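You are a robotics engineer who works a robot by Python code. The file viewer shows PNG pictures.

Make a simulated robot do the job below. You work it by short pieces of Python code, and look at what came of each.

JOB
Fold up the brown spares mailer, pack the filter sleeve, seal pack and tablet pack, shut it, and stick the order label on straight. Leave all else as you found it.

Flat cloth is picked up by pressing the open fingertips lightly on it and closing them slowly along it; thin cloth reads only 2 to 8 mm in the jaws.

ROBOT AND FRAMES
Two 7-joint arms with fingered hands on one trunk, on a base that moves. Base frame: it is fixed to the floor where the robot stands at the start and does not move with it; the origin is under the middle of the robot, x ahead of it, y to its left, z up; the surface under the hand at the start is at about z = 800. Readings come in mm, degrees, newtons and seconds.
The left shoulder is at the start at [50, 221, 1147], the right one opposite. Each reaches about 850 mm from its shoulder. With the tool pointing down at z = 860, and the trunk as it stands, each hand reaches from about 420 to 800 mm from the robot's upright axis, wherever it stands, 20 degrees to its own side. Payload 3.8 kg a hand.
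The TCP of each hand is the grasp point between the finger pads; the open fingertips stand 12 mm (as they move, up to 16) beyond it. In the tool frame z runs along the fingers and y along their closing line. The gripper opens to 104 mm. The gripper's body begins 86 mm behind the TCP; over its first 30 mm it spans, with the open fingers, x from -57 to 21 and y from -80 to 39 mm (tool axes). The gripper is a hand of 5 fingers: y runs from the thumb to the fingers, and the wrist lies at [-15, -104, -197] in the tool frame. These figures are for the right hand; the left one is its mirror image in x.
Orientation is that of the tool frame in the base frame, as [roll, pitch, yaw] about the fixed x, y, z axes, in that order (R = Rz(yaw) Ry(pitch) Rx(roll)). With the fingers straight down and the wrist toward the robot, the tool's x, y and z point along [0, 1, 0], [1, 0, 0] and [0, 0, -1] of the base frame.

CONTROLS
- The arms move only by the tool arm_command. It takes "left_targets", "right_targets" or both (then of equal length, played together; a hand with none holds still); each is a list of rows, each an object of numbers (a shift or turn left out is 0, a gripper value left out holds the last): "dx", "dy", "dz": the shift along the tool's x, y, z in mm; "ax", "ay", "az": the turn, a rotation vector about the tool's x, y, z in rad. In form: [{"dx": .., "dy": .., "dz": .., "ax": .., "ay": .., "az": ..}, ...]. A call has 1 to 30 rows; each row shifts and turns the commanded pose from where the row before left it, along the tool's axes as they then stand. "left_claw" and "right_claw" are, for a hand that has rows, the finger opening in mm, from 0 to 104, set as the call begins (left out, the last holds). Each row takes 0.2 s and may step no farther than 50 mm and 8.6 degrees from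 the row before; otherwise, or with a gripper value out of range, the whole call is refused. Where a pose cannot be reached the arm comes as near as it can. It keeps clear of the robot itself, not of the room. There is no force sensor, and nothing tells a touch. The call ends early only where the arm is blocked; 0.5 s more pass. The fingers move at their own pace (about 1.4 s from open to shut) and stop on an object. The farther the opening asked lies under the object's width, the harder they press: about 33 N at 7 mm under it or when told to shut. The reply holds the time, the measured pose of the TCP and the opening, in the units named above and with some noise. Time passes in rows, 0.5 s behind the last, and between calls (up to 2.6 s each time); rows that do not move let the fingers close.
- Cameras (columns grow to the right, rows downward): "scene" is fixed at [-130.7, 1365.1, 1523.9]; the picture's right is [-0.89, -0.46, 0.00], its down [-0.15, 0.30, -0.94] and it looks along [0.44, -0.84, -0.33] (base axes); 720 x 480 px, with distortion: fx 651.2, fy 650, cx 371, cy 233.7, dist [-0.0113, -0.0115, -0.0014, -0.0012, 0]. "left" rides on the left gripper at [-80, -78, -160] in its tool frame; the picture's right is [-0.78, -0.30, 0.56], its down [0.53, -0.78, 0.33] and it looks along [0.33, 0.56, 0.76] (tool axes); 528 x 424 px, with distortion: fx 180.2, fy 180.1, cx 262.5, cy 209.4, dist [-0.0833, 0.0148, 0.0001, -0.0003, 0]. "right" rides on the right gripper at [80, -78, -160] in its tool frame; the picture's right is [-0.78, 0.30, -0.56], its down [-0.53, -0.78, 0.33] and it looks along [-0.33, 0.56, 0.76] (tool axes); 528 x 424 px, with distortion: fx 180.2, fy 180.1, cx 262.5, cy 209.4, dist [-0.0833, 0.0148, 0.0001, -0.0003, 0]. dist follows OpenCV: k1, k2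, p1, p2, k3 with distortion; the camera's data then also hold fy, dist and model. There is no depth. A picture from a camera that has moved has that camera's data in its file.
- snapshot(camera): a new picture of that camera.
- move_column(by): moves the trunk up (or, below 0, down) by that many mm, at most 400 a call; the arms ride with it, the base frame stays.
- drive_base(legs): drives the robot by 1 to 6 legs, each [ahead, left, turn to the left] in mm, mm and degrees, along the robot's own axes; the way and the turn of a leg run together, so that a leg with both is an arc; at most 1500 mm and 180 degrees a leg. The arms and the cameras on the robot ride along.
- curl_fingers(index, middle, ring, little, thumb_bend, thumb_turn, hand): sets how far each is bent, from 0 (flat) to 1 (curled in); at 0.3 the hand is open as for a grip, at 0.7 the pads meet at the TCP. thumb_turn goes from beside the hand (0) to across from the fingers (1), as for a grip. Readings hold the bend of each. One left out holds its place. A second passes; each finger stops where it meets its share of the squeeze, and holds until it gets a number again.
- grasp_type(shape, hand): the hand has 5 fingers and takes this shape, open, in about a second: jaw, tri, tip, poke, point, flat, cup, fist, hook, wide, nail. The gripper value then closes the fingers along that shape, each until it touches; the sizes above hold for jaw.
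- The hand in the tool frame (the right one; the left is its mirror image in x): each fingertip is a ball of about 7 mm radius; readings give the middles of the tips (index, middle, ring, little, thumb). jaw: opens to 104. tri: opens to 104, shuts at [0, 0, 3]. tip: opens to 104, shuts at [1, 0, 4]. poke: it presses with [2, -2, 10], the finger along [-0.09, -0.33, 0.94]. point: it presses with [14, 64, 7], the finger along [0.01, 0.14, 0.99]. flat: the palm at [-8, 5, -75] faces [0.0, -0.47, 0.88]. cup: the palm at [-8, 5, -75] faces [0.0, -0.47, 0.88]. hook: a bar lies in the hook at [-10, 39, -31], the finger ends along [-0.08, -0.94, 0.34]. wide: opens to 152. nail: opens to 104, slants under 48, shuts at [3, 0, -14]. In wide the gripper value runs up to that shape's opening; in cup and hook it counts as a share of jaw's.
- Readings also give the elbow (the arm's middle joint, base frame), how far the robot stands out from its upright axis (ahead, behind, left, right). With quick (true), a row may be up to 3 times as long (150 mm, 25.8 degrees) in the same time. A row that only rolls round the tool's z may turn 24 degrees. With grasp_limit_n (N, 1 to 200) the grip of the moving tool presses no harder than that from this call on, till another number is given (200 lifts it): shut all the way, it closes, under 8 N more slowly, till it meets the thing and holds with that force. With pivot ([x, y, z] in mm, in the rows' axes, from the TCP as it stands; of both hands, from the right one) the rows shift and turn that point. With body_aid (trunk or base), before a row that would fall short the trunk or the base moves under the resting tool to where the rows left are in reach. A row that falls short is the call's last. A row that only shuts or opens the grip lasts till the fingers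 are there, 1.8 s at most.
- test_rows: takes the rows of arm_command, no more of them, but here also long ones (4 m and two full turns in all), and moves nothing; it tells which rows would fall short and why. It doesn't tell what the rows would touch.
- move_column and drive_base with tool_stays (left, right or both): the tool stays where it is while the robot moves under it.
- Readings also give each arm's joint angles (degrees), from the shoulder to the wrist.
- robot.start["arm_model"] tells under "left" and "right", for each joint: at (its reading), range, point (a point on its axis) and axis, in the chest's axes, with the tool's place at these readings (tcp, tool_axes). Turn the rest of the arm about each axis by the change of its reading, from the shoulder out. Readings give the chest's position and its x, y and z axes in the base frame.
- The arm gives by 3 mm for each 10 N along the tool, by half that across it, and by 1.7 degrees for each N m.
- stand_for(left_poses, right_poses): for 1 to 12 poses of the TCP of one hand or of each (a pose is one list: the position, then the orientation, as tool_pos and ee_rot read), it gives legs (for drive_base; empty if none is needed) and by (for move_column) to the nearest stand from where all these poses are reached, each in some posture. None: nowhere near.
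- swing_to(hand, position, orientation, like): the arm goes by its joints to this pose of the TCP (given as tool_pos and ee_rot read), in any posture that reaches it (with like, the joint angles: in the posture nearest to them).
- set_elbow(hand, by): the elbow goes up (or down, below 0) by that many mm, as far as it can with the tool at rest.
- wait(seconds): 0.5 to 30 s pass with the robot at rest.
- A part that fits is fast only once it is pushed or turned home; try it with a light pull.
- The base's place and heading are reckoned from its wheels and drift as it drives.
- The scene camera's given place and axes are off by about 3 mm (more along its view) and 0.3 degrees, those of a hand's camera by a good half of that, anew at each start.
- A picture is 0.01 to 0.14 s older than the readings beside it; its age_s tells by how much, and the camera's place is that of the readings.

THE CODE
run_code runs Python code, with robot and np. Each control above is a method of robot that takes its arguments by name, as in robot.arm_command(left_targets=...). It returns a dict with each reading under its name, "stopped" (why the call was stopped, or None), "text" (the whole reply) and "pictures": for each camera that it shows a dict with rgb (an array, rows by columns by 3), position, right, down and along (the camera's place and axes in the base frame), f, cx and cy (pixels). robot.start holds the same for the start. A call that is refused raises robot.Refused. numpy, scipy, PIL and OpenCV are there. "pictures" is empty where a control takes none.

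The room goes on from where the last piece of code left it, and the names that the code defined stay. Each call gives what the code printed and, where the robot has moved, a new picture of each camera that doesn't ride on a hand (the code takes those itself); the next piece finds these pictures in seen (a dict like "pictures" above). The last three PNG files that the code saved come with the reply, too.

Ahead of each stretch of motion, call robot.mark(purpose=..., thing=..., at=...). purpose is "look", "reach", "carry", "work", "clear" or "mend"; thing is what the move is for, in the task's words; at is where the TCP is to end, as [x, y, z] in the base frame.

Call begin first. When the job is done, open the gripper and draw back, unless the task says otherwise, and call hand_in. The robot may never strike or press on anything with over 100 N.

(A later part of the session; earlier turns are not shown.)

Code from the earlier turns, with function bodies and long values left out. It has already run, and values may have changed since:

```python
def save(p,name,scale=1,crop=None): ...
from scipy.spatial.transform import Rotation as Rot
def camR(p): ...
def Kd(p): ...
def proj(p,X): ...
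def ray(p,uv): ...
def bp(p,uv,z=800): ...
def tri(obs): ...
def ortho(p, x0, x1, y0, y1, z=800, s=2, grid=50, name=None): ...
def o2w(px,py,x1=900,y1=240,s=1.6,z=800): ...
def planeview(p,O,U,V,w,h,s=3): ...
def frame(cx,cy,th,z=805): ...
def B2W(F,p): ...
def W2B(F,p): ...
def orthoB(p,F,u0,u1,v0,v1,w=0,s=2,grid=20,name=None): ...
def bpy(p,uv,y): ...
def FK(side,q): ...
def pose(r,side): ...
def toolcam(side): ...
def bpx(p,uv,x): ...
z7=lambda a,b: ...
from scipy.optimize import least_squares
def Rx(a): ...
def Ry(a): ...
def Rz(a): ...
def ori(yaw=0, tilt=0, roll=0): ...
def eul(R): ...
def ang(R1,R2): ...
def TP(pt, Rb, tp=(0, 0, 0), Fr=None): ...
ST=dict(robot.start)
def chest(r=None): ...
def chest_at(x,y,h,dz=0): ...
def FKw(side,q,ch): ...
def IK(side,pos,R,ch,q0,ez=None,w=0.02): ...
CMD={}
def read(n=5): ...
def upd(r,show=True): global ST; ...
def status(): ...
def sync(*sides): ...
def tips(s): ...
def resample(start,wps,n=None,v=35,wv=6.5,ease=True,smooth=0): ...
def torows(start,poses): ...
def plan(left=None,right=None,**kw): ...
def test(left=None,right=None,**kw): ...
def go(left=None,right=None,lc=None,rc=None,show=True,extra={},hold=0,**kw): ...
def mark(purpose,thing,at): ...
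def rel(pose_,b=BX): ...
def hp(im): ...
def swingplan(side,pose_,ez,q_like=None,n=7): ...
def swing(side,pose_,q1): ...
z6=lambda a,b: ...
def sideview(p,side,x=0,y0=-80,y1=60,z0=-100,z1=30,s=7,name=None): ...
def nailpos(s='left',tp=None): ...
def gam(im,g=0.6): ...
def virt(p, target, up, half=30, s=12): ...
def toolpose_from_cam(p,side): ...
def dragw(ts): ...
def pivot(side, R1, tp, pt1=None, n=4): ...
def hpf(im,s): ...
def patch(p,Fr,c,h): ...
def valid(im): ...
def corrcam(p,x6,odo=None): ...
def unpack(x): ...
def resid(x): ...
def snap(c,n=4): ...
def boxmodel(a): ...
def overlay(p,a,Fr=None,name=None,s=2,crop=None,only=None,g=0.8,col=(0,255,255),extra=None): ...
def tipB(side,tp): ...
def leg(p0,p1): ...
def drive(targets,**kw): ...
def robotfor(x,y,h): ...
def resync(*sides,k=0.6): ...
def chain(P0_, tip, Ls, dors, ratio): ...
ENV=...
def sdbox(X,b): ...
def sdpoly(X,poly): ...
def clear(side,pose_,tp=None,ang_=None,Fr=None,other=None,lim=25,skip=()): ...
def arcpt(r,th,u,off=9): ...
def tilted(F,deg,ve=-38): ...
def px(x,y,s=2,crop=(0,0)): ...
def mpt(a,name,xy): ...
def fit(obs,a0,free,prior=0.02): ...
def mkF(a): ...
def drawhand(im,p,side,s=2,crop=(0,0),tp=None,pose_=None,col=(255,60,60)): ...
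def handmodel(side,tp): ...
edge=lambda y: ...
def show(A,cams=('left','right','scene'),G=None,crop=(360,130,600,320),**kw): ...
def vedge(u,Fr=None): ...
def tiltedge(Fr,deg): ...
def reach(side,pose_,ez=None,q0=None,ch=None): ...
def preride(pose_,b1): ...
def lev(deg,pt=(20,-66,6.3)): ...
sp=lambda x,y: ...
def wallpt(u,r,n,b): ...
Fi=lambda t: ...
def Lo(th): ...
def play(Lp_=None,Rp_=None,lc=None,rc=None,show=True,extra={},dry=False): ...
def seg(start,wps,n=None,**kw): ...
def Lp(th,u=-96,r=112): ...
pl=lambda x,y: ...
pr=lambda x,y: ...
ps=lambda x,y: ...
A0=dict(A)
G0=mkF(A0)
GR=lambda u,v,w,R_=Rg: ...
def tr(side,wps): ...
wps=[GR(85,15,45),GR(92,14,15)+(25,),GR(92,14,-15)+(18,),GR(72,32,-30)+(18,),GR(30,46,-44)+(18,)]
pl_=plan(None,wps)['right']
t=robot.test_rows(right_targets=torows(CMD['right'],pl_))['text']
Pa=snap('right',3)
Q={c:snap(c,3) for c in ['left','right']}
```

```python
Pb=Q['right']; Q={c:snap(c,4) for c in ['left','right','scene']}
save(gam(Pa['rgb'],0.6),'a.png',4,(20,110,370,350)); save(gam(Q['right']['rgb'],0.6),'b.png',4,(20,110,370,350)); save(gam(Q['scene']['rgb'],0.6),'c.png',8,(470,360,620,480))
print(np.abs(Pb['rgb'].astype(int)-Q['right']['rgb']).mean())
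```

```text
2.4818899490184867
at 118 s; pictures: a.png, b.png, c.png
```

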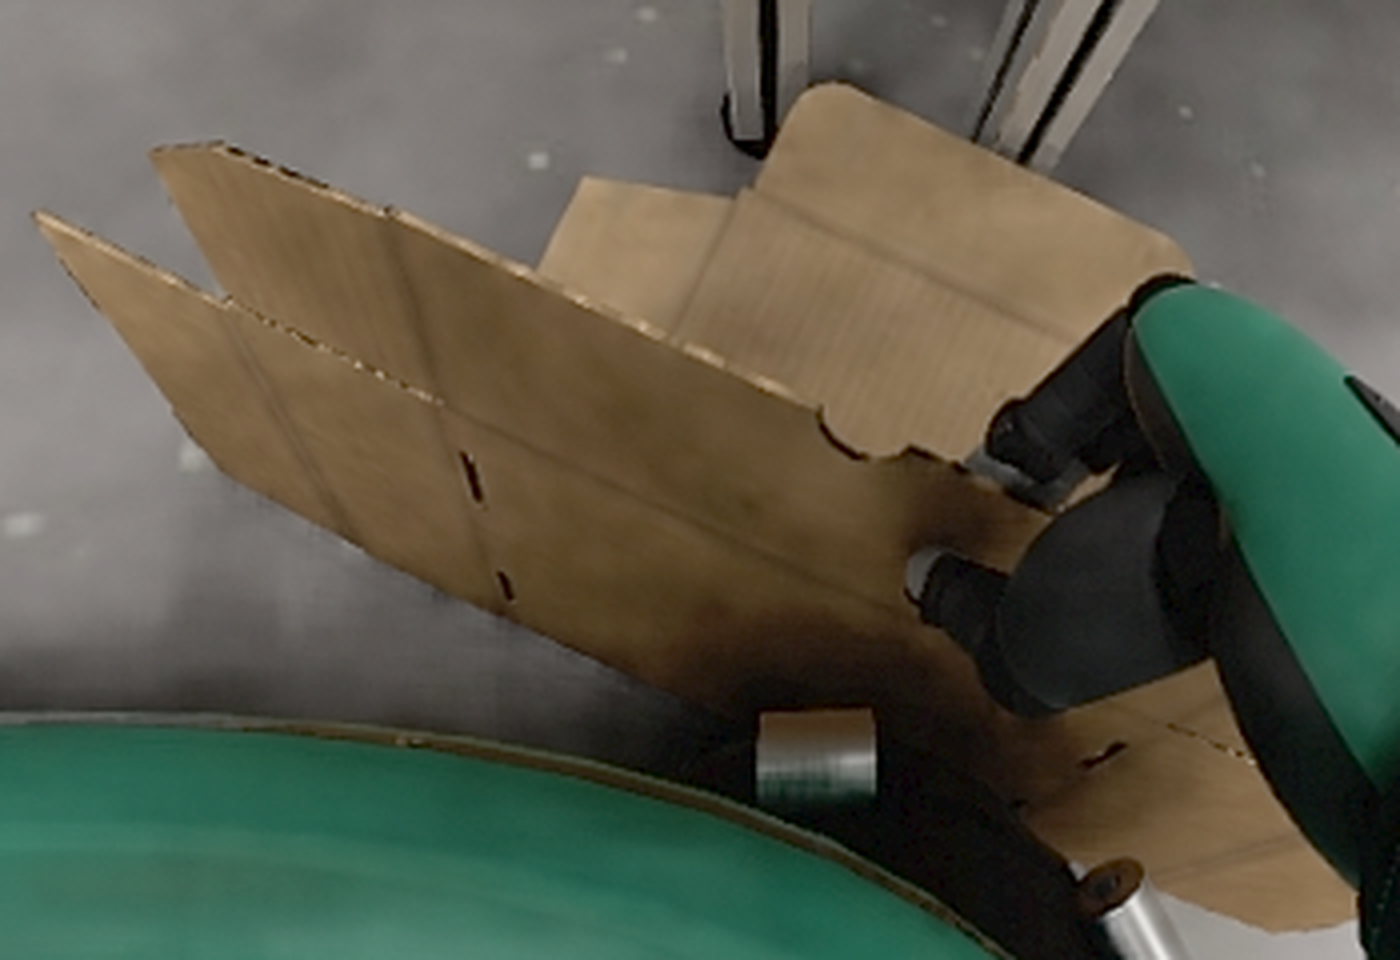

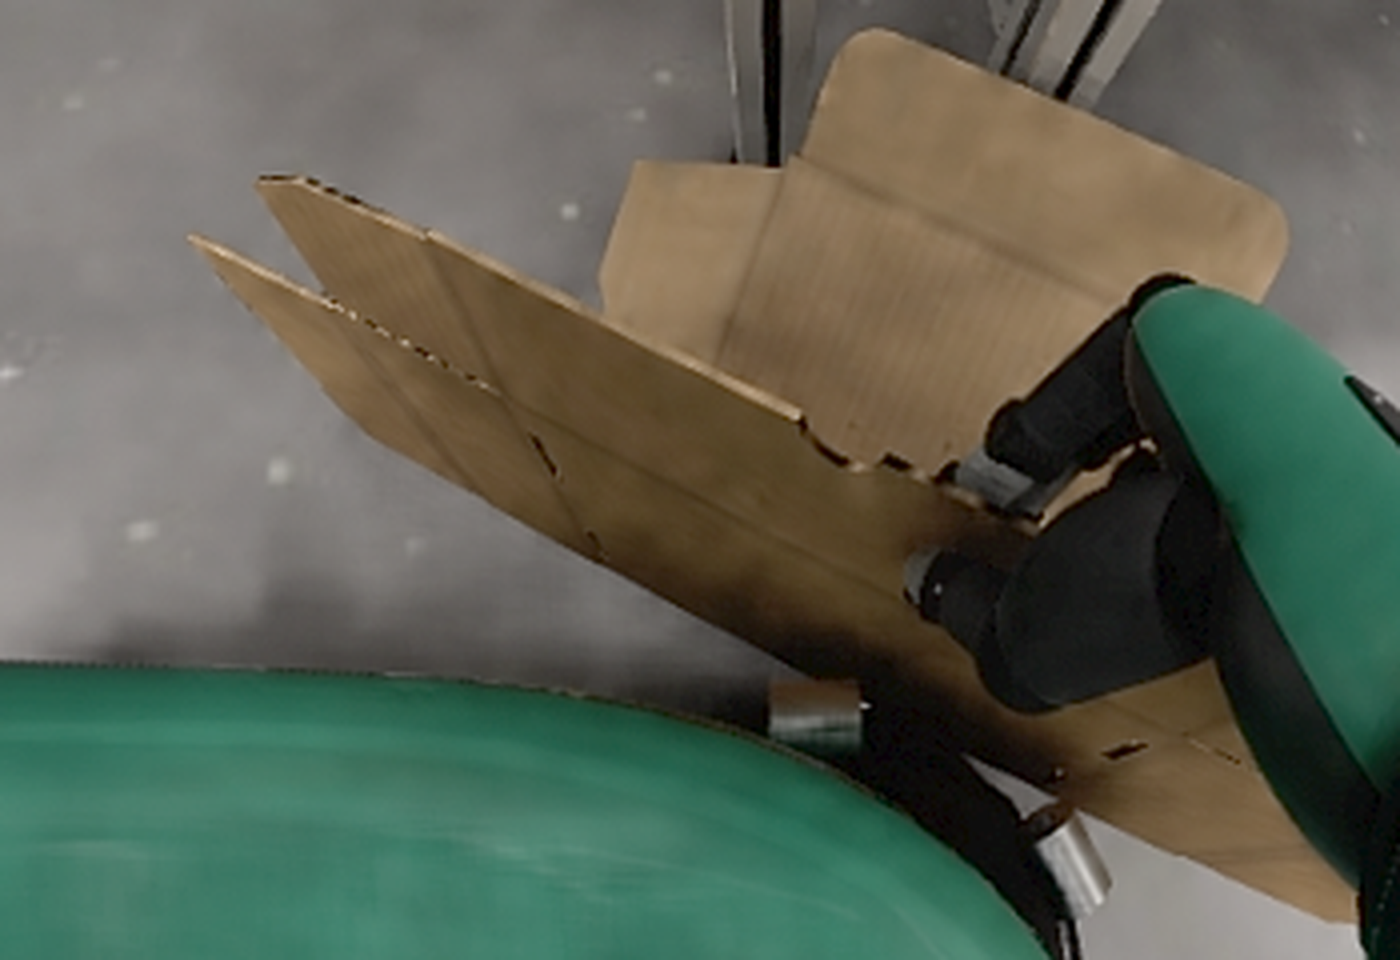

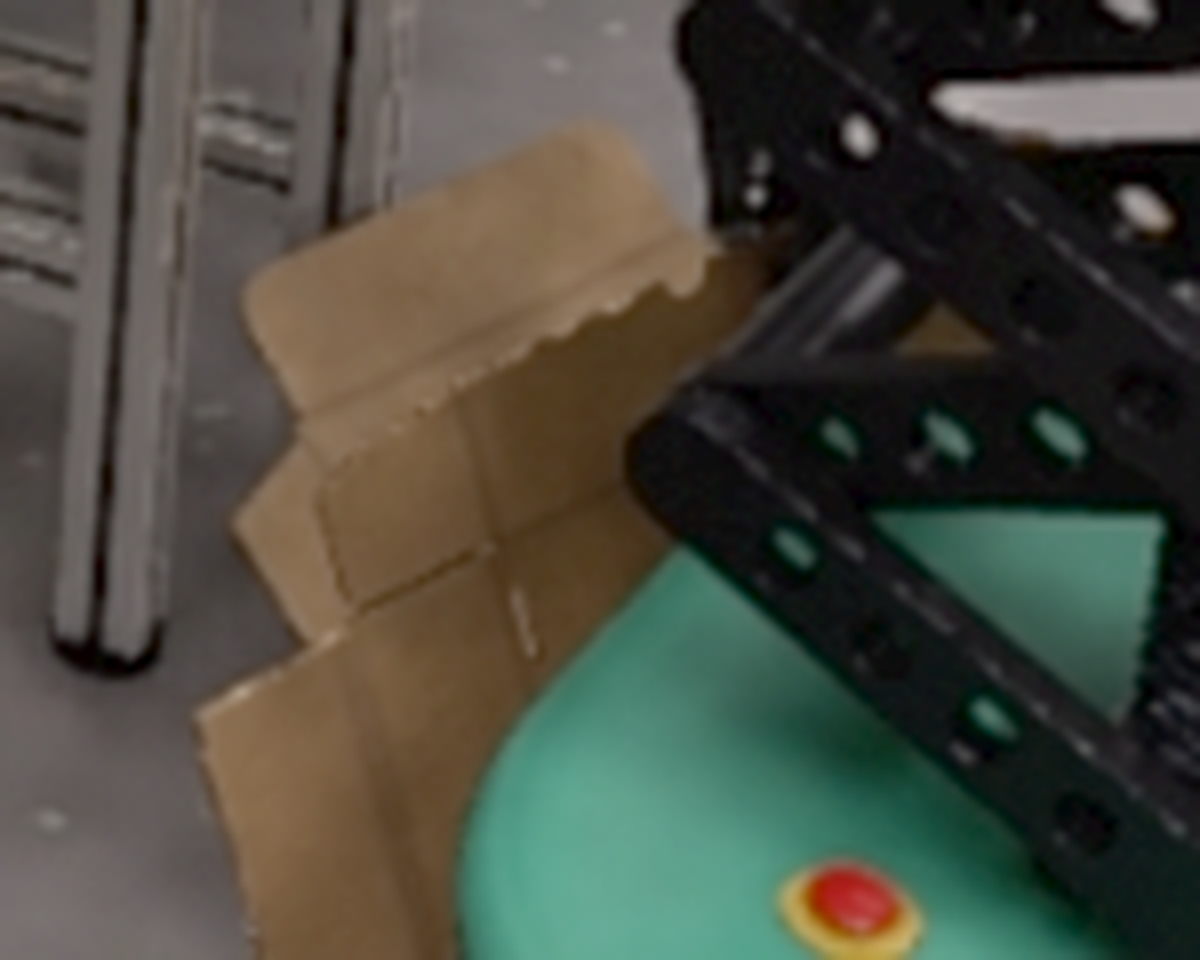

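```python
def fit2(obs,G,a0,free,prior=0.02,pw=0.002,lock=False,quiet=False):
    def mk(x):
        H=dict(O=G['O']+x[:3],R=Rot.from_rotvec(np.radians(x[3:6])).as_matrix()@G['R']); return H,{**a0,**{k:float(v) for k,v in zip(free,x[6:])}}
    x0=np.r_[np.zeros(6),[a0.get(k,0.) for k in free]]
    W=np.r_[[pw]*6,[prior]*len(free)]
    if lock: W[[2,3,4]]=5
    def f(x):
        H,a=mk(x); return np.concatenate([proj(c,B2W(H,mpt(a,n,xy)))-uv for c,uv,n,xy in obs]+[W*(x-x0)])
    s=least_squares(f,x0,loss='soft_l1'); H,a=mk(s.x)
    if not quiet: print('O',H['O'].round(1),'rot',s.x[3:6].round(1),{k:round(a[k],1) for k in free},'res',s.fun[:2*len(obs)].round(1))
    return H,a
def intool(G,a,P,panel='f',xy=(0,73.5)):
    f=boxmodel(a)[1][panel]; M=G['R']@np.array(f[1:]).T; O=B2W(G,f[0])
    print('TCP in panel',panel,((P[0]-O)@M).round(1),'panel axes in tool',(P[1].T@M).T.round(2).tolist())
def toolof(c,side):
    # tool pose from a hand camera's picture
    Q_=Q[side]; p,R=pose(ST,side); C=np.array([Q_['right'],Q_['down'],Q_['along']]).T; Rt=R.T@C; pt=R.T@(np.array(Q_['position'])-p)
    C2=np.array([c['right'],c['down'],c['along']]).T; R2=C2@Rt.T; return np.array(c['position'])-R2@pt,R2
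pq=lambda x,y:px(x,y,4,(20,110))
keys=[('iL',(-73,71)),('fL',(56,74)),('f',(-120,73.5)),('base',(-121.5,-78.5)),('f',(-11,73.5)),('f',(11,73.5)),('base',(-121.5,78.5)),('lid',(-111,152)),('dL',(126,63)),('base',(116.5,-41)),('base',(121.5,-78.5))]
ua=[(33,213),(150,152),(390,210),(442,405),(820,408),(912,448),(517,622),(745,188),(585,178),(1105,755),(1165,725)]
ub=[(188,237),(257,180),(428,232),(500,393),(802,415),(885,457),(605,562),(795,153),(635,160),(1125,750),(1187,733)]
Ga,Aa=fit2([(Pa,pq(*u),*k) for u,k in zip(ua,keys)],G0,A0,['f','b','lid']); intool(Ga,Aa,toolof(Pa,'right'))
ps=lambda x,y:px(x,y,8,(470,360))
Gb,Ab=fit2([(Q['right'],pq(*u),*k) for u,k in zip(ub,keys)]+[(Q['scene'],ps(195,715),'iL',(-73,71)),(Q['scene'],ps(298,420),'lid',(-111,152)),(Q['scene'],ps(232,522),'dL',(126,63))],G0,A0,['f','b','lid']); intool(Gb,Ab,pose(ST,'right'))
for k in ['f','t','iL','iR','base']: print(k,B2W(Gb,boxmodel(Ab)[0][k]).round(0).tolist()[:5])
overlay(Q['right'],Ab,Gb,'a.png');
```

```text
O [ 119.  -561.5   88.1] rot [13.3 23.7  2.4] {'f': -1.0, 'b': 122.2, 'lid': 12.9} res [-0.3  1.2  0.7 -0.7 -0.5 -0.   0.8  0.   0.1  0.1 -0.4  0.2 -0.6 -0.8 -0.6  0.6  0.1 -0.4 -0.5 -0.3  1.9  0.3]
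TCP in panel f [30.4 37.6  6.9] panel axes in tool [[-0.94, -0.02, -0.33], [0.32, 0.18, -0.93], [-0.08, 0.98, 0.16]]
O [ 127.5 -579.6  138.1] rot [ 1.9 18.6 -1.1] {'f': 3.4, 'b': 120.3, 'lid': 19.0} res [ 0.5 -0.6 -1.  -0.2 -0.3 -0.4  1.1  1.2 -0.  -0.   0.5 -0.2  1.2  0.6 -1.4  0.8  0.4 -0.9 -0.2 -0.9 -0.7  0.8  0.8  0.3  0.2  0.9  0.3 -0.5]
TCP in panel f [31.1 39.6  6.5] panel axes in tool [[-0.9, -0.1, -0.42], [0.41, 0.08, -0.91], [-0.13, 0.99, 0.03]]
f [[223.0, -487.0, 191.0], [81.0, -675.0, 234.0], [107.0, -679.0, 303.0], [172.0, -594.0, 283.0], [174.0, -584.0, 272.0]]
t [[335.0, -597.0, 148.0], [208.0, -765.0, 186.0], [246.0, -786.0, 215.0], [257.0, -787.0, 220.0], [267.0, -780.0, 221.0]]
iL [[271.0, -422.0, 174.0], [224.0, -420.0, 30.0], [266.0, -364.0, 20.0], [272.0, -364.0, 37.0], [273.0, -362.0, 36.0]]
iR [[32.0, -740.0, 246.0], [-16.0, -737.0, 103.0], [-57.0, -793.0, 118.0], [-51.0, -793.0, 135.0], [-53.0, -795.0, 135.0]]
base [[224.0, -486.0, 191.0], [80.0, -676.0, 235.0], [31.0, -674.0, 85.0], [175.0, -483.0, 42.0]]
at 118 s; pictures: a.png
```

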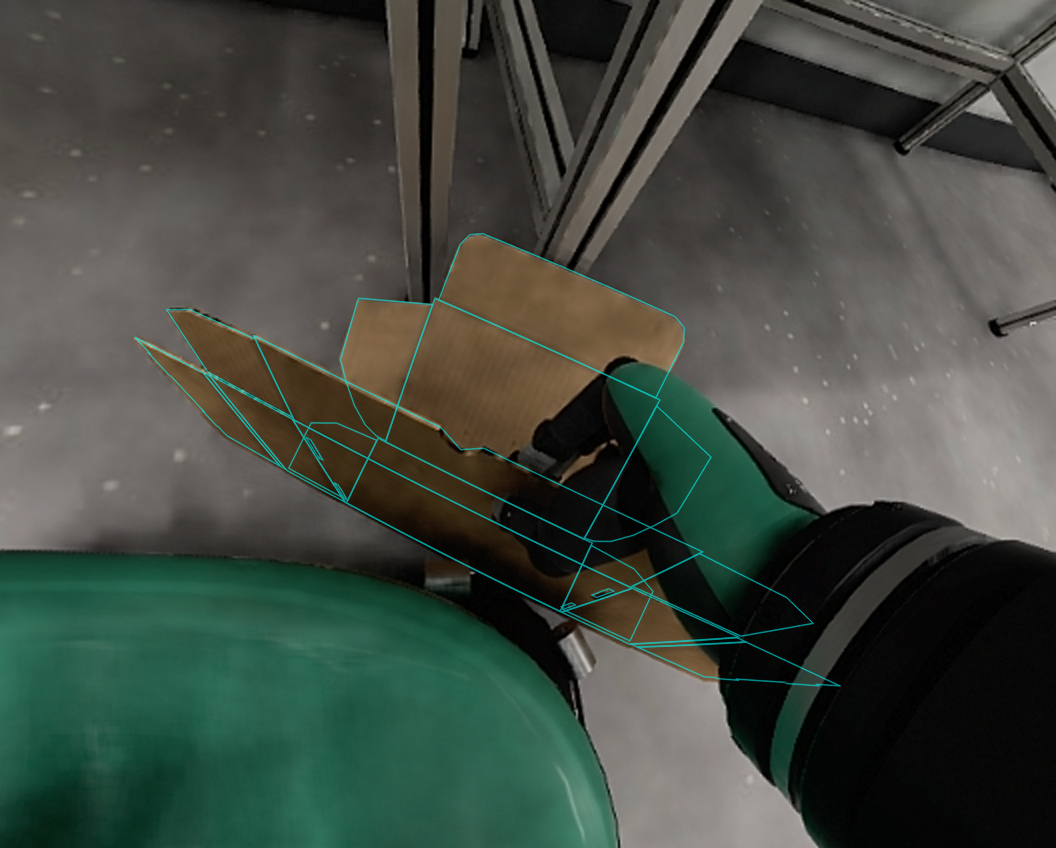

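```python
sync()
b=ST['robot x, y, heading']
drive([[b[0]-260,b[1]+20,b[2]]])
sync(); status(); print(ST['right_fingertips'])
Q={c:snap(c,3) for c in ['left','right']}
save(gam(Q['right']['rgb'],0.7),'a.png',2); save(gam(Q['left']['rgb'],0.7),'b.png',2)
```

```text
legs [[-257.9, -38.5, 0.0]]
now [-329.1, -332.5, -12.4]
left box [-243.8 -337.7   68. ] err [0. 0. 0.] aerr [0. 0. 0.] w 85.5 elbow [-112.4, 142.3, 954.4] q [ 85. 104. -19. 137. 122. -76.   5.]
right box [ 172.3 -558.6 -548.4] err [0. 0. 0.] aerr [0. 0. 0.] w 0.4 elbow [-330.3, -783.9, 712.6] q [ 10.  54. -57. 101. -25. -36. 119.]
[[6.1, 0.8, 2.6], [-9.0, -0.1, 3.1], [-27.2, -0.8, 0.2], [-42.0, 2.0, -12.0], [2.6, -10.5, 1.3]]
at 120 s; pictures: scene, a.png, b.png
```

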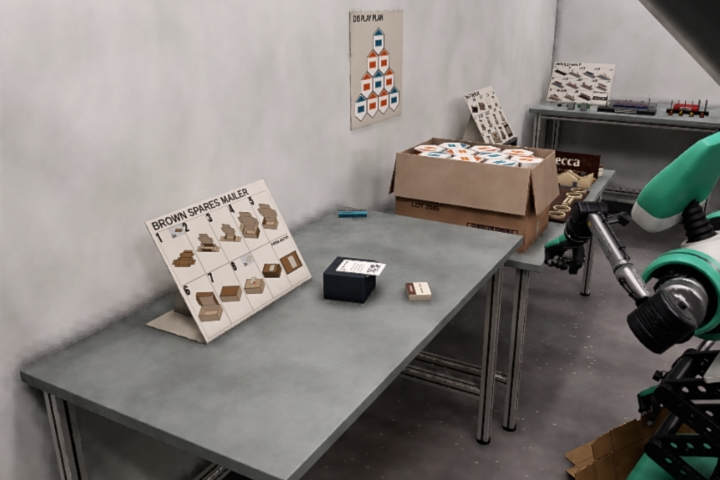

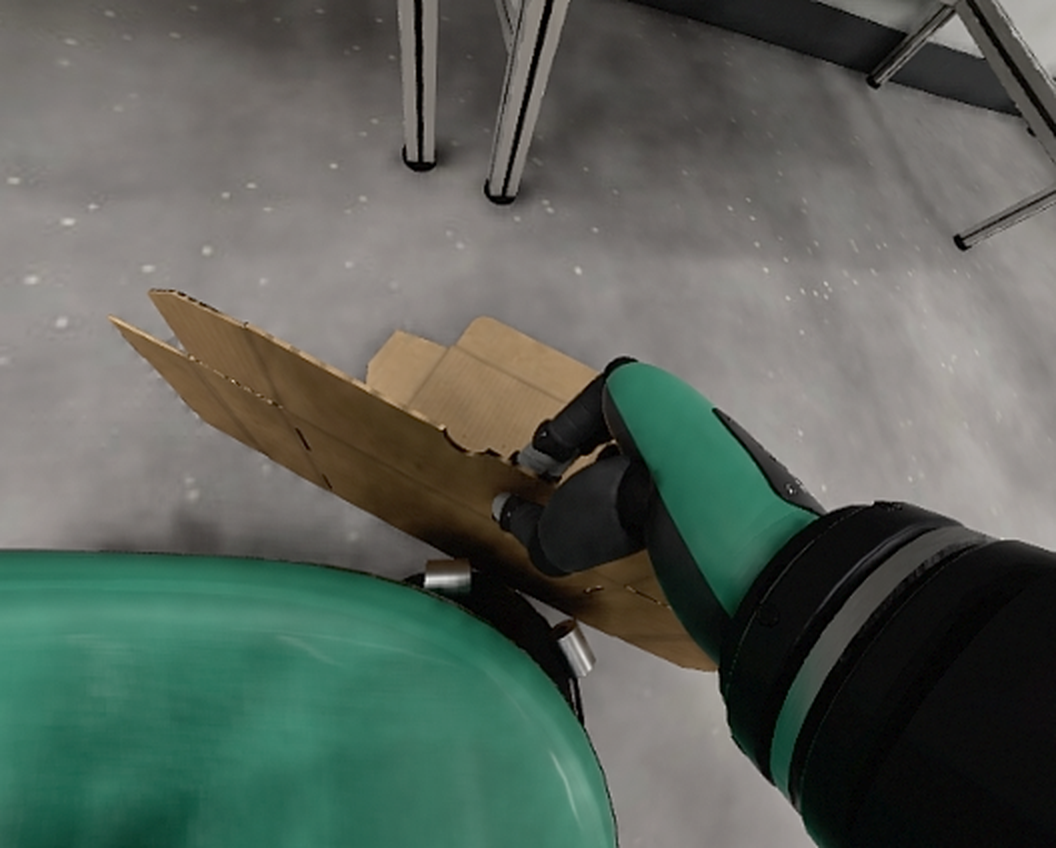

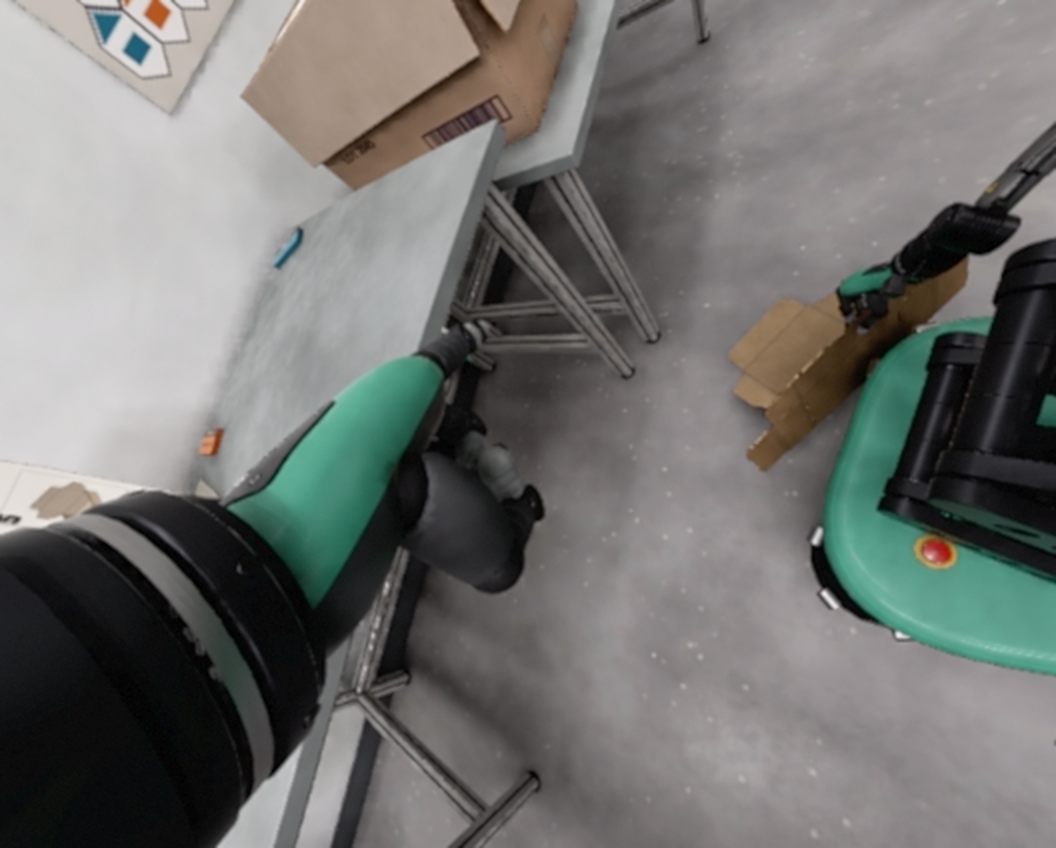

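```python
mark('carry','brown spares mailer',[540,-450,840])
p,R=CMD['right']; b=ST['robot x, y, heading']
FS=frame(p[0],p[1],-37,p[2])
wps=[GR(0,60,60,ori(0,-10,18)),GR(-10,110,220,ori(8,0,20))]
test(right=wps,v=40)
go(right=wps,v=40,smooth=1,show=False)
upd(robot.move_column(by=330),False); sync(); status(); print(ST['right_fingertips'],ST['chest position'],ST['trunk travel left (down, up)'])
Q={c:snap(c,3) for c in ['left','right','scene']}
save(gam(Q['right']['rgb'],0.7),'a.png',2); save(gam(Q['left']['rgb'],0.7),'b.png',2); save(gam(Q['scene']['rgb'],0.7),'c.png',5,(520,200,720,440))
```

```text
8 rows: every row is in reach
right fingertips at the last pose, as now bent (base frame): [[-10.0, -644.0, 473.0], [-17.0, -656.0, 468.0], [-27.0, -672.0, 465.0], [-33.0, -689.0, 471.0], [-22.0, -643.0, 474.0]]
left box [-243.6 -335.4  397. ] err [0. 0. 0.] aerr [0. 0. 0.] w 85.5 elbow [-98.5, 119.7, 1229.7] q [ 54.  69. -24. 121.  90. -90.   6.]
right box [ 228.8 -464.7   -0.8] err [0. 0. 0.] aerr [0. 0. 0.] w 0.4 elbow [-412.6, -796.0, 1128.9] q [ -7.  63. -35. 115.   6. -37.  89.]
[[6.2, 1.6, 2.3], [-9.2, 0.2, 3.9], [-27.3, -0.9, -0.2], [-42.0, 2.0, -12.0], [1.4, -11.3, 1.3]] [-348.3, -325.6, 1280.4] [-350.0, 106.0]
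at 127 s; pictures: scene, a.png, b.png, c.png
```

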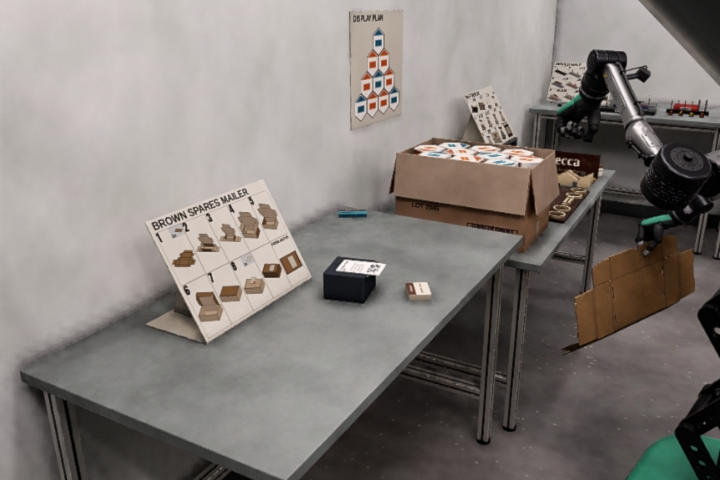

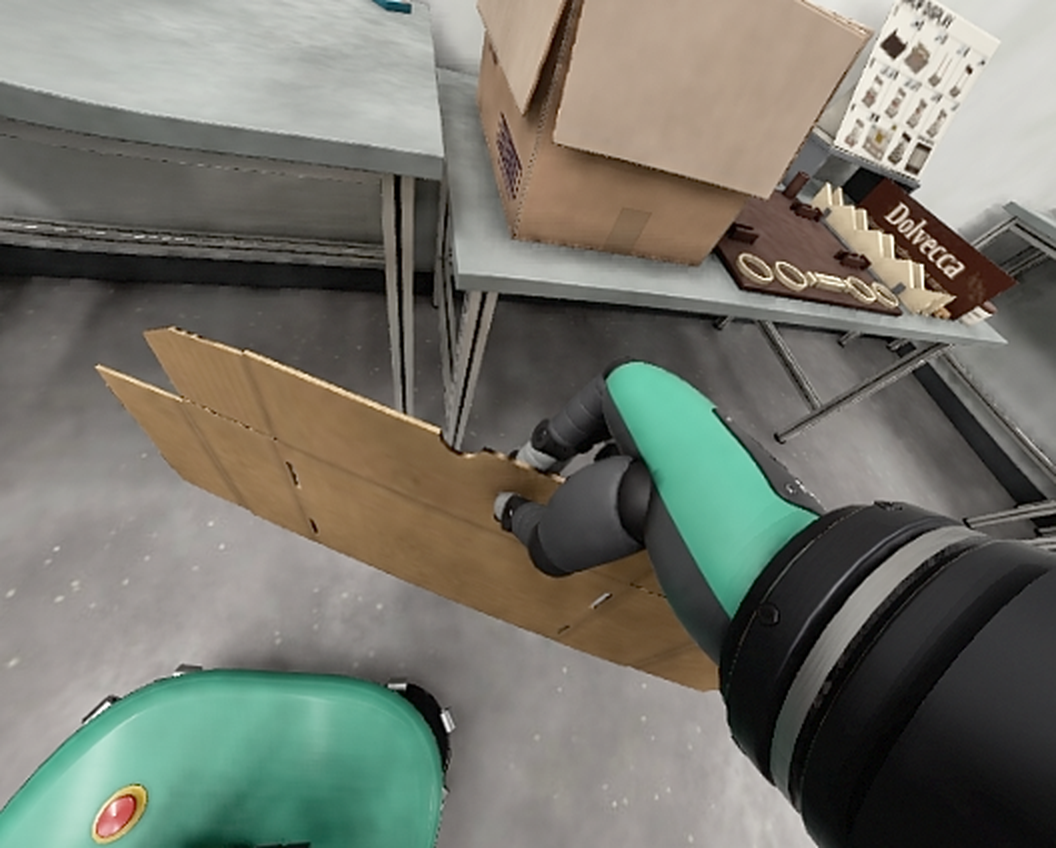

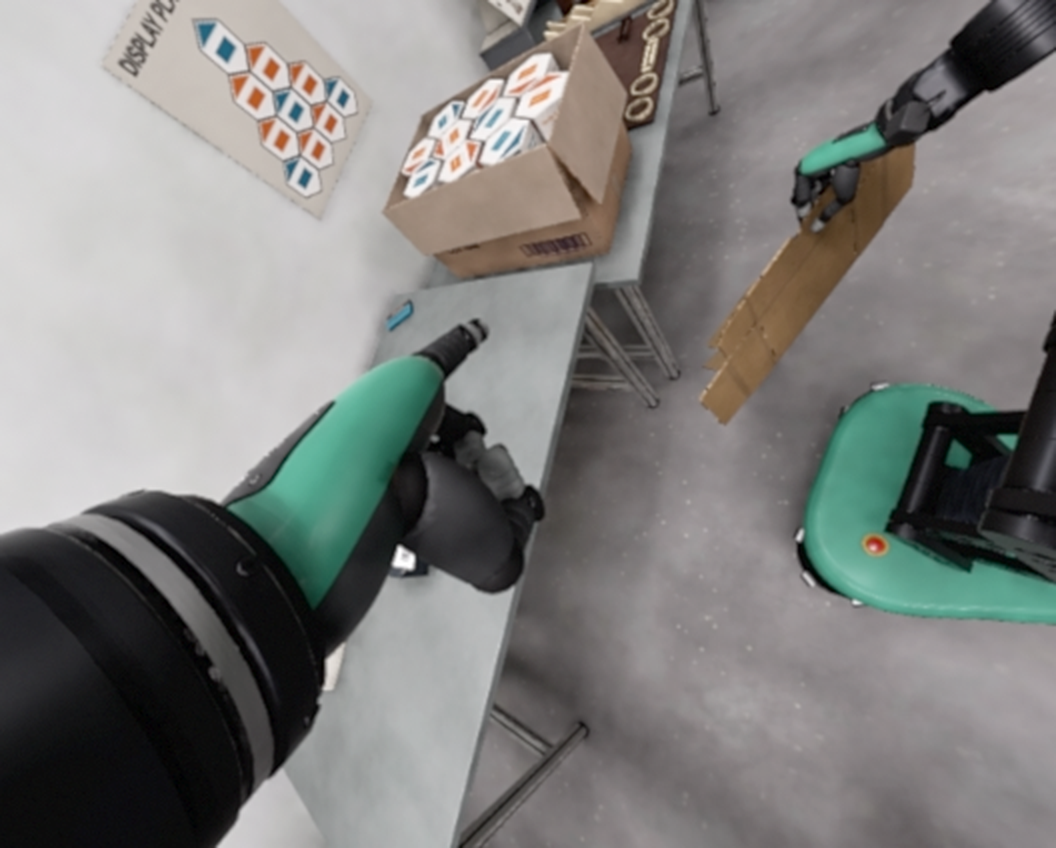

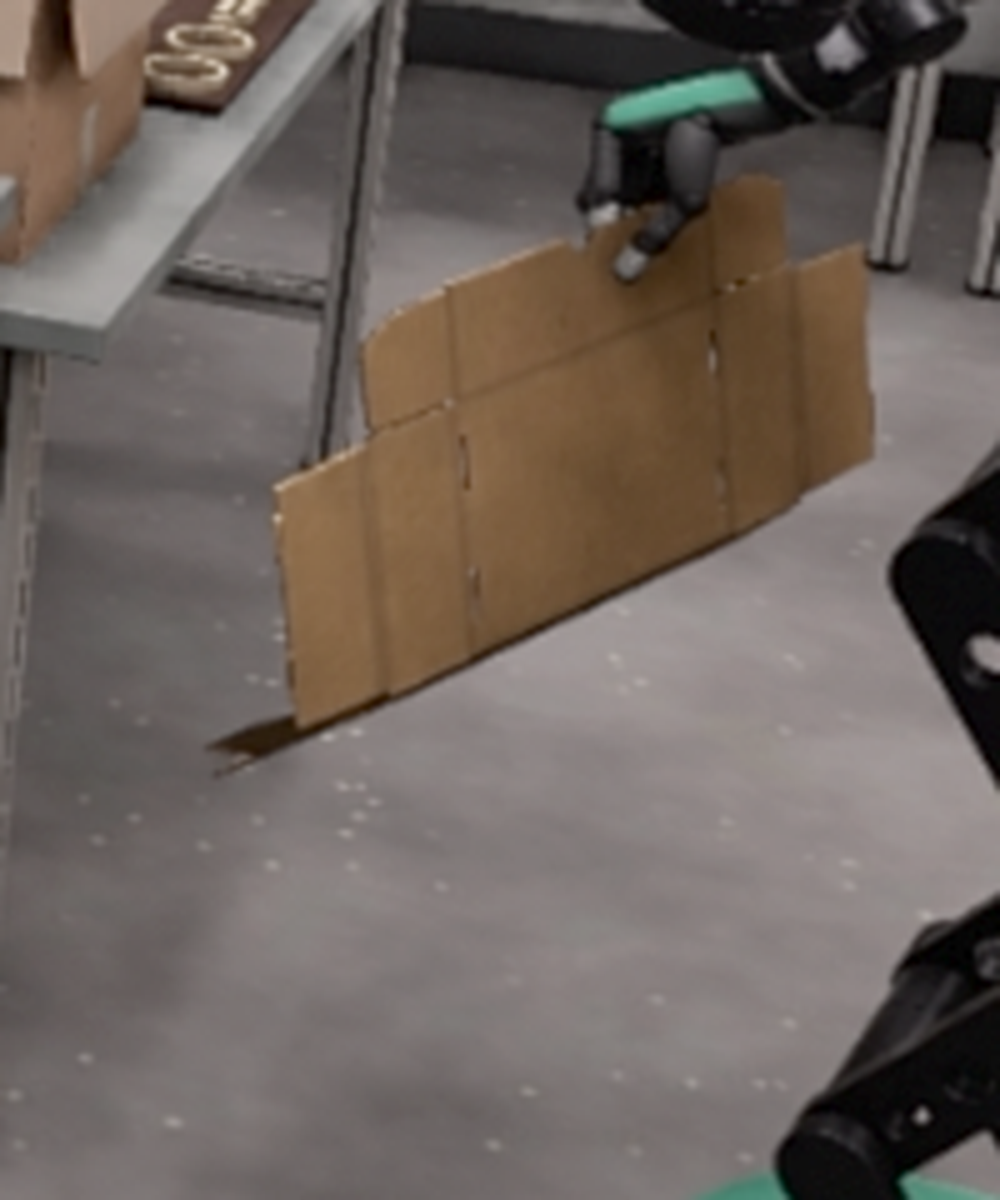

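```python
ps=lambda x,y:px(x,y,5,(520,200)); R_,L_,S_=Q['right'],Q['left'],Q['scene']
ur=[(97,367),(146,334),(246,351),(275,438),(441,432),(485,449)]
obs=[(R_,px(*u),*k) for u,k in zip(ur,keys)]+[(R_,px(600,600),'base',(116.5,-41)),(S_,ps(275,487),'iL',(-73,71)),(S_,ps(298,727),'iL',(73,71)),(S_,ps(864,245),'iR',(-73,71)),(S_,ps(874,458),'iR',(73,71)),(S_,ps(446,285),'f',(-120,73.5)),(S_,ps(205,748),'dL',(126,63)),(S_,ps(214,776),'t',(-101,63)),(L_,px(701,399),'iL',(-73,71)),(L_,px(724,424),'iL',(73,71))]
p,R=pose(ST,'right')
Gi=dict(O=p+[0,30,-120],R=Rz(8)@G0['R'])
Gc,Ac=fit2(obs,Gi,dict(Ab,b=70,lid=5),['f','b','lid']); intool(Gc,Ac,pose(ST,'right'))
for k in ['f','t','iL','iR','base']: print(k,B2W(Gc,boxmodel(Ac)[0][k]).round(0).tolist()[:5])
overlay(R_,Ac,Gc,'a.png'); overlay(S_,Ac,Gc,'c.png',5,(520,200,720,440));
```

```text
O [ -28.9 -614.   682. ] rot [ 3.  12.1 -1.5] {'f': 1.1, 'b': 52.4, 'lid': 6.6} res [ 0.4 -0.3 -0.3 -1.5 -0.6 -0.   0.3  2.1  0.5 -0.   0.1  0.2 -0.1  1.3 -0.1  0.7 -0.2  0.4 -1.3 -0.3 -1.  -0.4 -0.8  0.2  0.1 -0.1 -0.2  0.1 -0.3 -0.3  0.6
  0.3]
TCP in panel f [31.5 43.7  7.1] panel axes in tool [[-0.91, -0.02, -0.41], [0.4, 0.21, -0.89], [-0.11, 0.98, 0.18]]
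f [[47.0, -514.0, 750.0], [-74.0, -720.0, 767.0], [-58.0, -724.0, 839.0], [-3.0, -630.0, 831.0], [0.0, -620.0, 820.0]]
t [[143.0, -611.0, 441.0], [35.0, -795.0, 456.0], [68.0, -815.0, 422.0], [77.0, -816.0, 414.0], [86.0, -808.0, 410.0]]
iL [[88.0, -443.0, 742.0], [58.0, -438.0, 594.0], [95.0, -377.0, 591.0], [98.0, -377.0, 609.0], [99.0, -375.0, 609.0]]
iR [[-116.0, -790.0, 770.0], [-146.0, -785.0, 622.0], [-181.0, -846.0, 630.0], [-178.0, -847.0, 647.0], [-179.0, -849.0, 648.0]]
base [[48.0, -512.0, 750.0], [-75.0, -721.0, 767.0], [-106.0, -716.0, 614.0], [17.0, -507.0, 597.0]]
at 127 s; pictures: a.png, c.png
```

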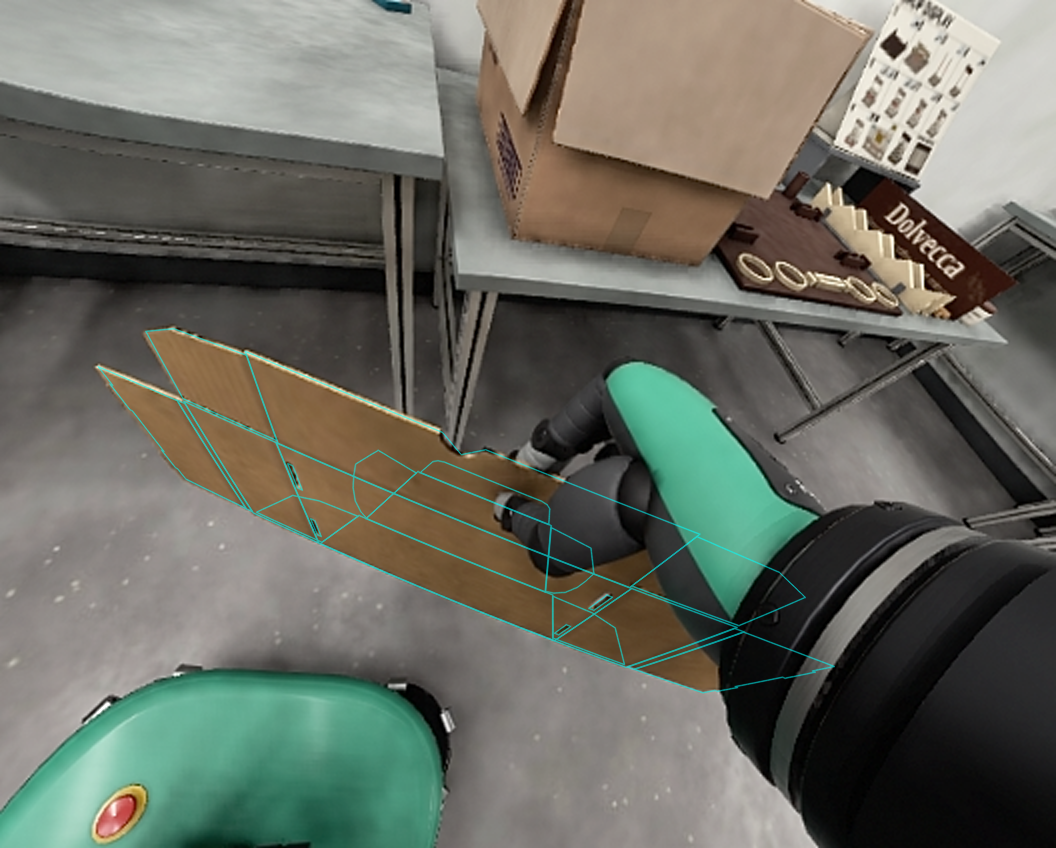

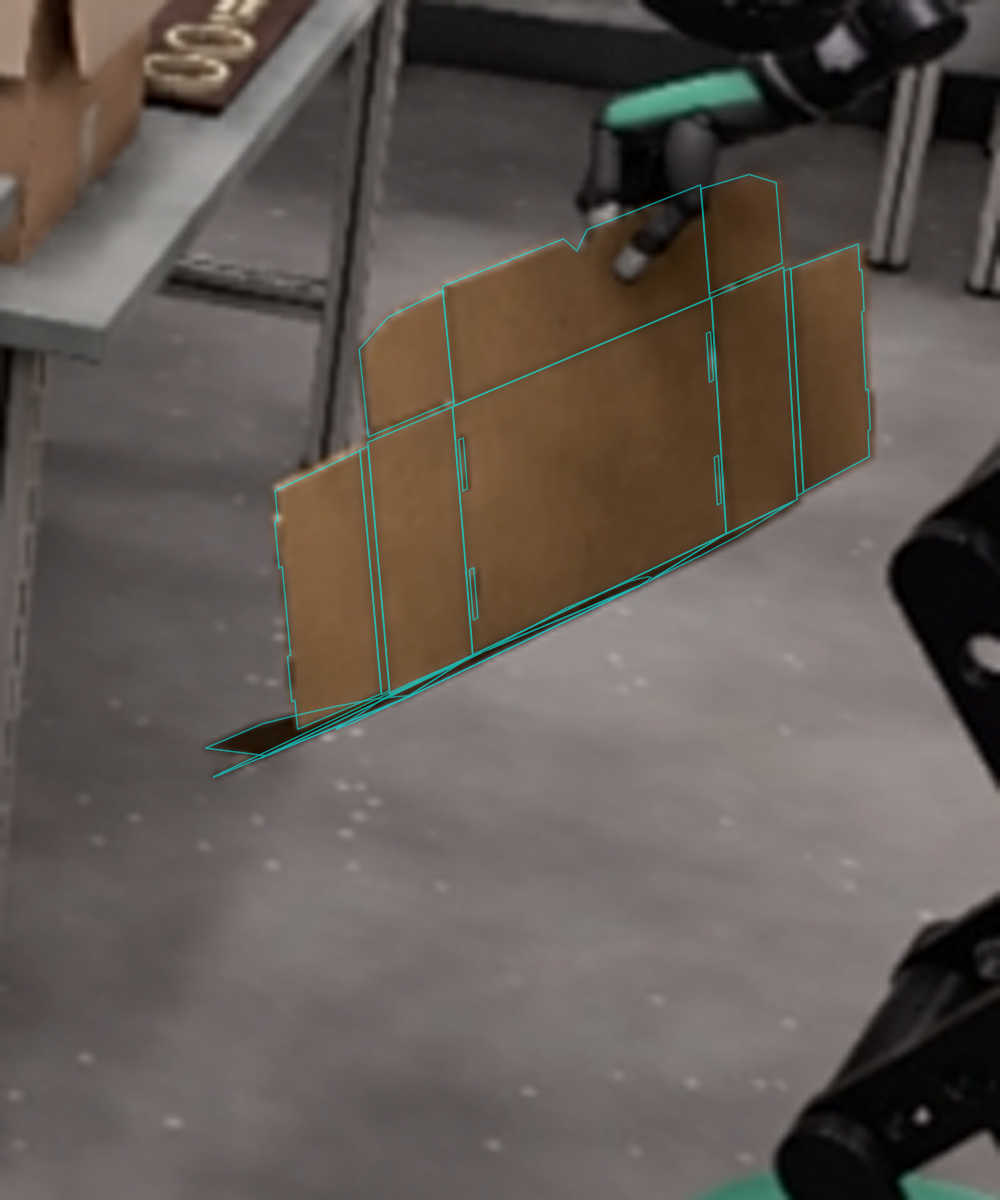

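```python
def seat(G,a,P,panel='f'):
    f=boxmodel(a)[1][panel]; M=G['R']@np.array(f[1:]).T; O=B2W(G,f[0])
    return (P[0]-O)@M, P[1].T@M
SP,SM=seat(Gc,Ac,pose(ST,'right')); print(SP,np.linalg.det(SM))
def wallR(f,hd):
    t=np.radians(f); W=np.array([[1,0,0],[0,-np.cos(t),np.sin(t)],[0,np.sin(t),np.cos(t)]]).T
    return frame(0,0,hd)['R']@W@SM.T
def hang(P,fs=0,b=52):
    a=dict(Ac,f=fs,b=b); f=boxmodel(a)[1]['f']; M=np.array(f[1:]).T
    R=P[1]@SM@M.T; O=P[0]-P[1]@SM@SP-R@f[0]; return dict(O=O,R=R),a
def blankclear(G,a,lim=60):
    out={}
    for k,poly in boxmodel(a)[0].items():
        X=B2W(G,np.vstack([np.linspace(poly[i],poly[(i+1)%len(poly)],6) for i in range(len(poly))]))
        for e,b in ENV.items():
            d=sdbox(X,b).min()
            if d<lim and d<out.get(e,(1e9,))[0]: out[e]=(round(d),k)
    return out
Rw=[(np.array([10,-690,1000.]),wallR(100,-25)),(np.array([40,-650,1175.]),wallR(92,-15)),(np.array([150,-490,1240.]),wallR(72,5))]
pL,RL=CMD['left']
Lw=[(np.array([130,-60,1190.]),RL),(np.array([150,50,1170.]),Rz(0)@RL)]
for P in plan(Lw,Rw,smooth=1)['right'][::2]: print(P[0].round(0),blankclear(*hang(P)),blankclear(*hang(P,-15,45)))
test(Lw,Rw,smooth=1)
for P in Rw: print(reach('right',P,1250))
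```

```text
[31.5 43.7  7.1] -1.0000000000000009
[ -11. -654.  823.] {} {}
[  -4. -667.  887.] {} {}
[   4. -681.  954.] {} {}
[  14. -684. 1021.] {} {}
[  25. -670. 1088.] {'ntable': (54, 't')} {}
[  38. -653. 1153.] {} {}
[  66. -612. 1190.] {'table': (43, 't')} {}
[ 103. -558. 1212.] {} {'table': (47, 't')}
[ 138. -507. 1233.] {} {'table': (48, 't')}
18 rows: every row is in reach
left fingertips at the last pose, as now bent (base frame): [[201.0, -33.0, 1187.0], [156.0, 56.0, 1219.0], [166.0, 68.0, 1227.0], [175.0, 77.0, 1232.0], [144.0, 45.0, 1212.0]]
right fingertips at the last pose, as now bent (base frame): [[152.0, -482.0, 1241.0], [156.0, -494.0, 1235.0], [159.0, -513.0, 1231.0], [161.0, -532.0, 1237.0], [142.0, -489.0, 1235.0]]
q [ 115   98 -134  131   49  -36   69] e 0/0 el [-432. -833. 1252.]
q [ 161   97 -147  134   76  -53   53] e 0/0 el [-406. -838. 1253.]
q [ 77  60 -63 123  58 -41  55] e 0/0 el [-247. -820. 1250.]
at 127 s; pictures: scene
```

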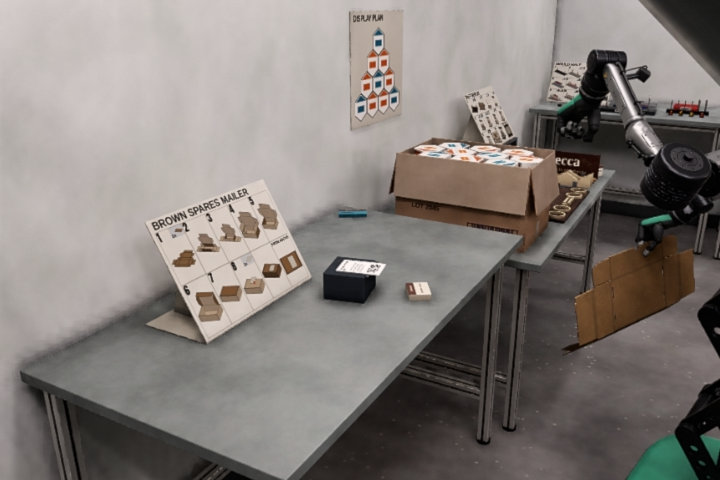

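```python
go(Lw,Rw,smooth=1); print(ST['right_fingertips'])
Q={c:snap(c,3) for c in ['left','right','scene']}
Gh,Ah=hang(pose(ST,'right'),-8,50)
overlay(Q['right'],Ah,Gh,'a.png'); overlay(Q['left'],Ah,Gh,'b.png'); overlay(Q['scene'],Ah,Gh,'c.png',4,(420,40,720,300));
```

```text
left box [-474.8 -311.6  367.1] err [-1.7 -0.8  0.1] aerr [ 0.1 -0.1 -0. ] w 85.5 elbow [-223.9, 166.1, 1343.4] q [ 44. 106. -37.  98. 124. -70. -42.]
right box [  65.  -301.2  436.8] err [-1.8  2.  -0.2] aerr [-0.5 -0.3 -0.1] w 0.4 elbow [-270.3, -789.8, 1421.5] q [-36. 129.  43. 122.  39. -15. 102.]
[[6.1, 0.2, 2.7], [-12.9, -0.8, 4.0], [-26.8, 0.5, 0.6], [-42.0, 2.0, -12.0], [1.6, -11.3, -0.1]]
at 131 s; pictures: scene, a.png, b.png, c.png
```

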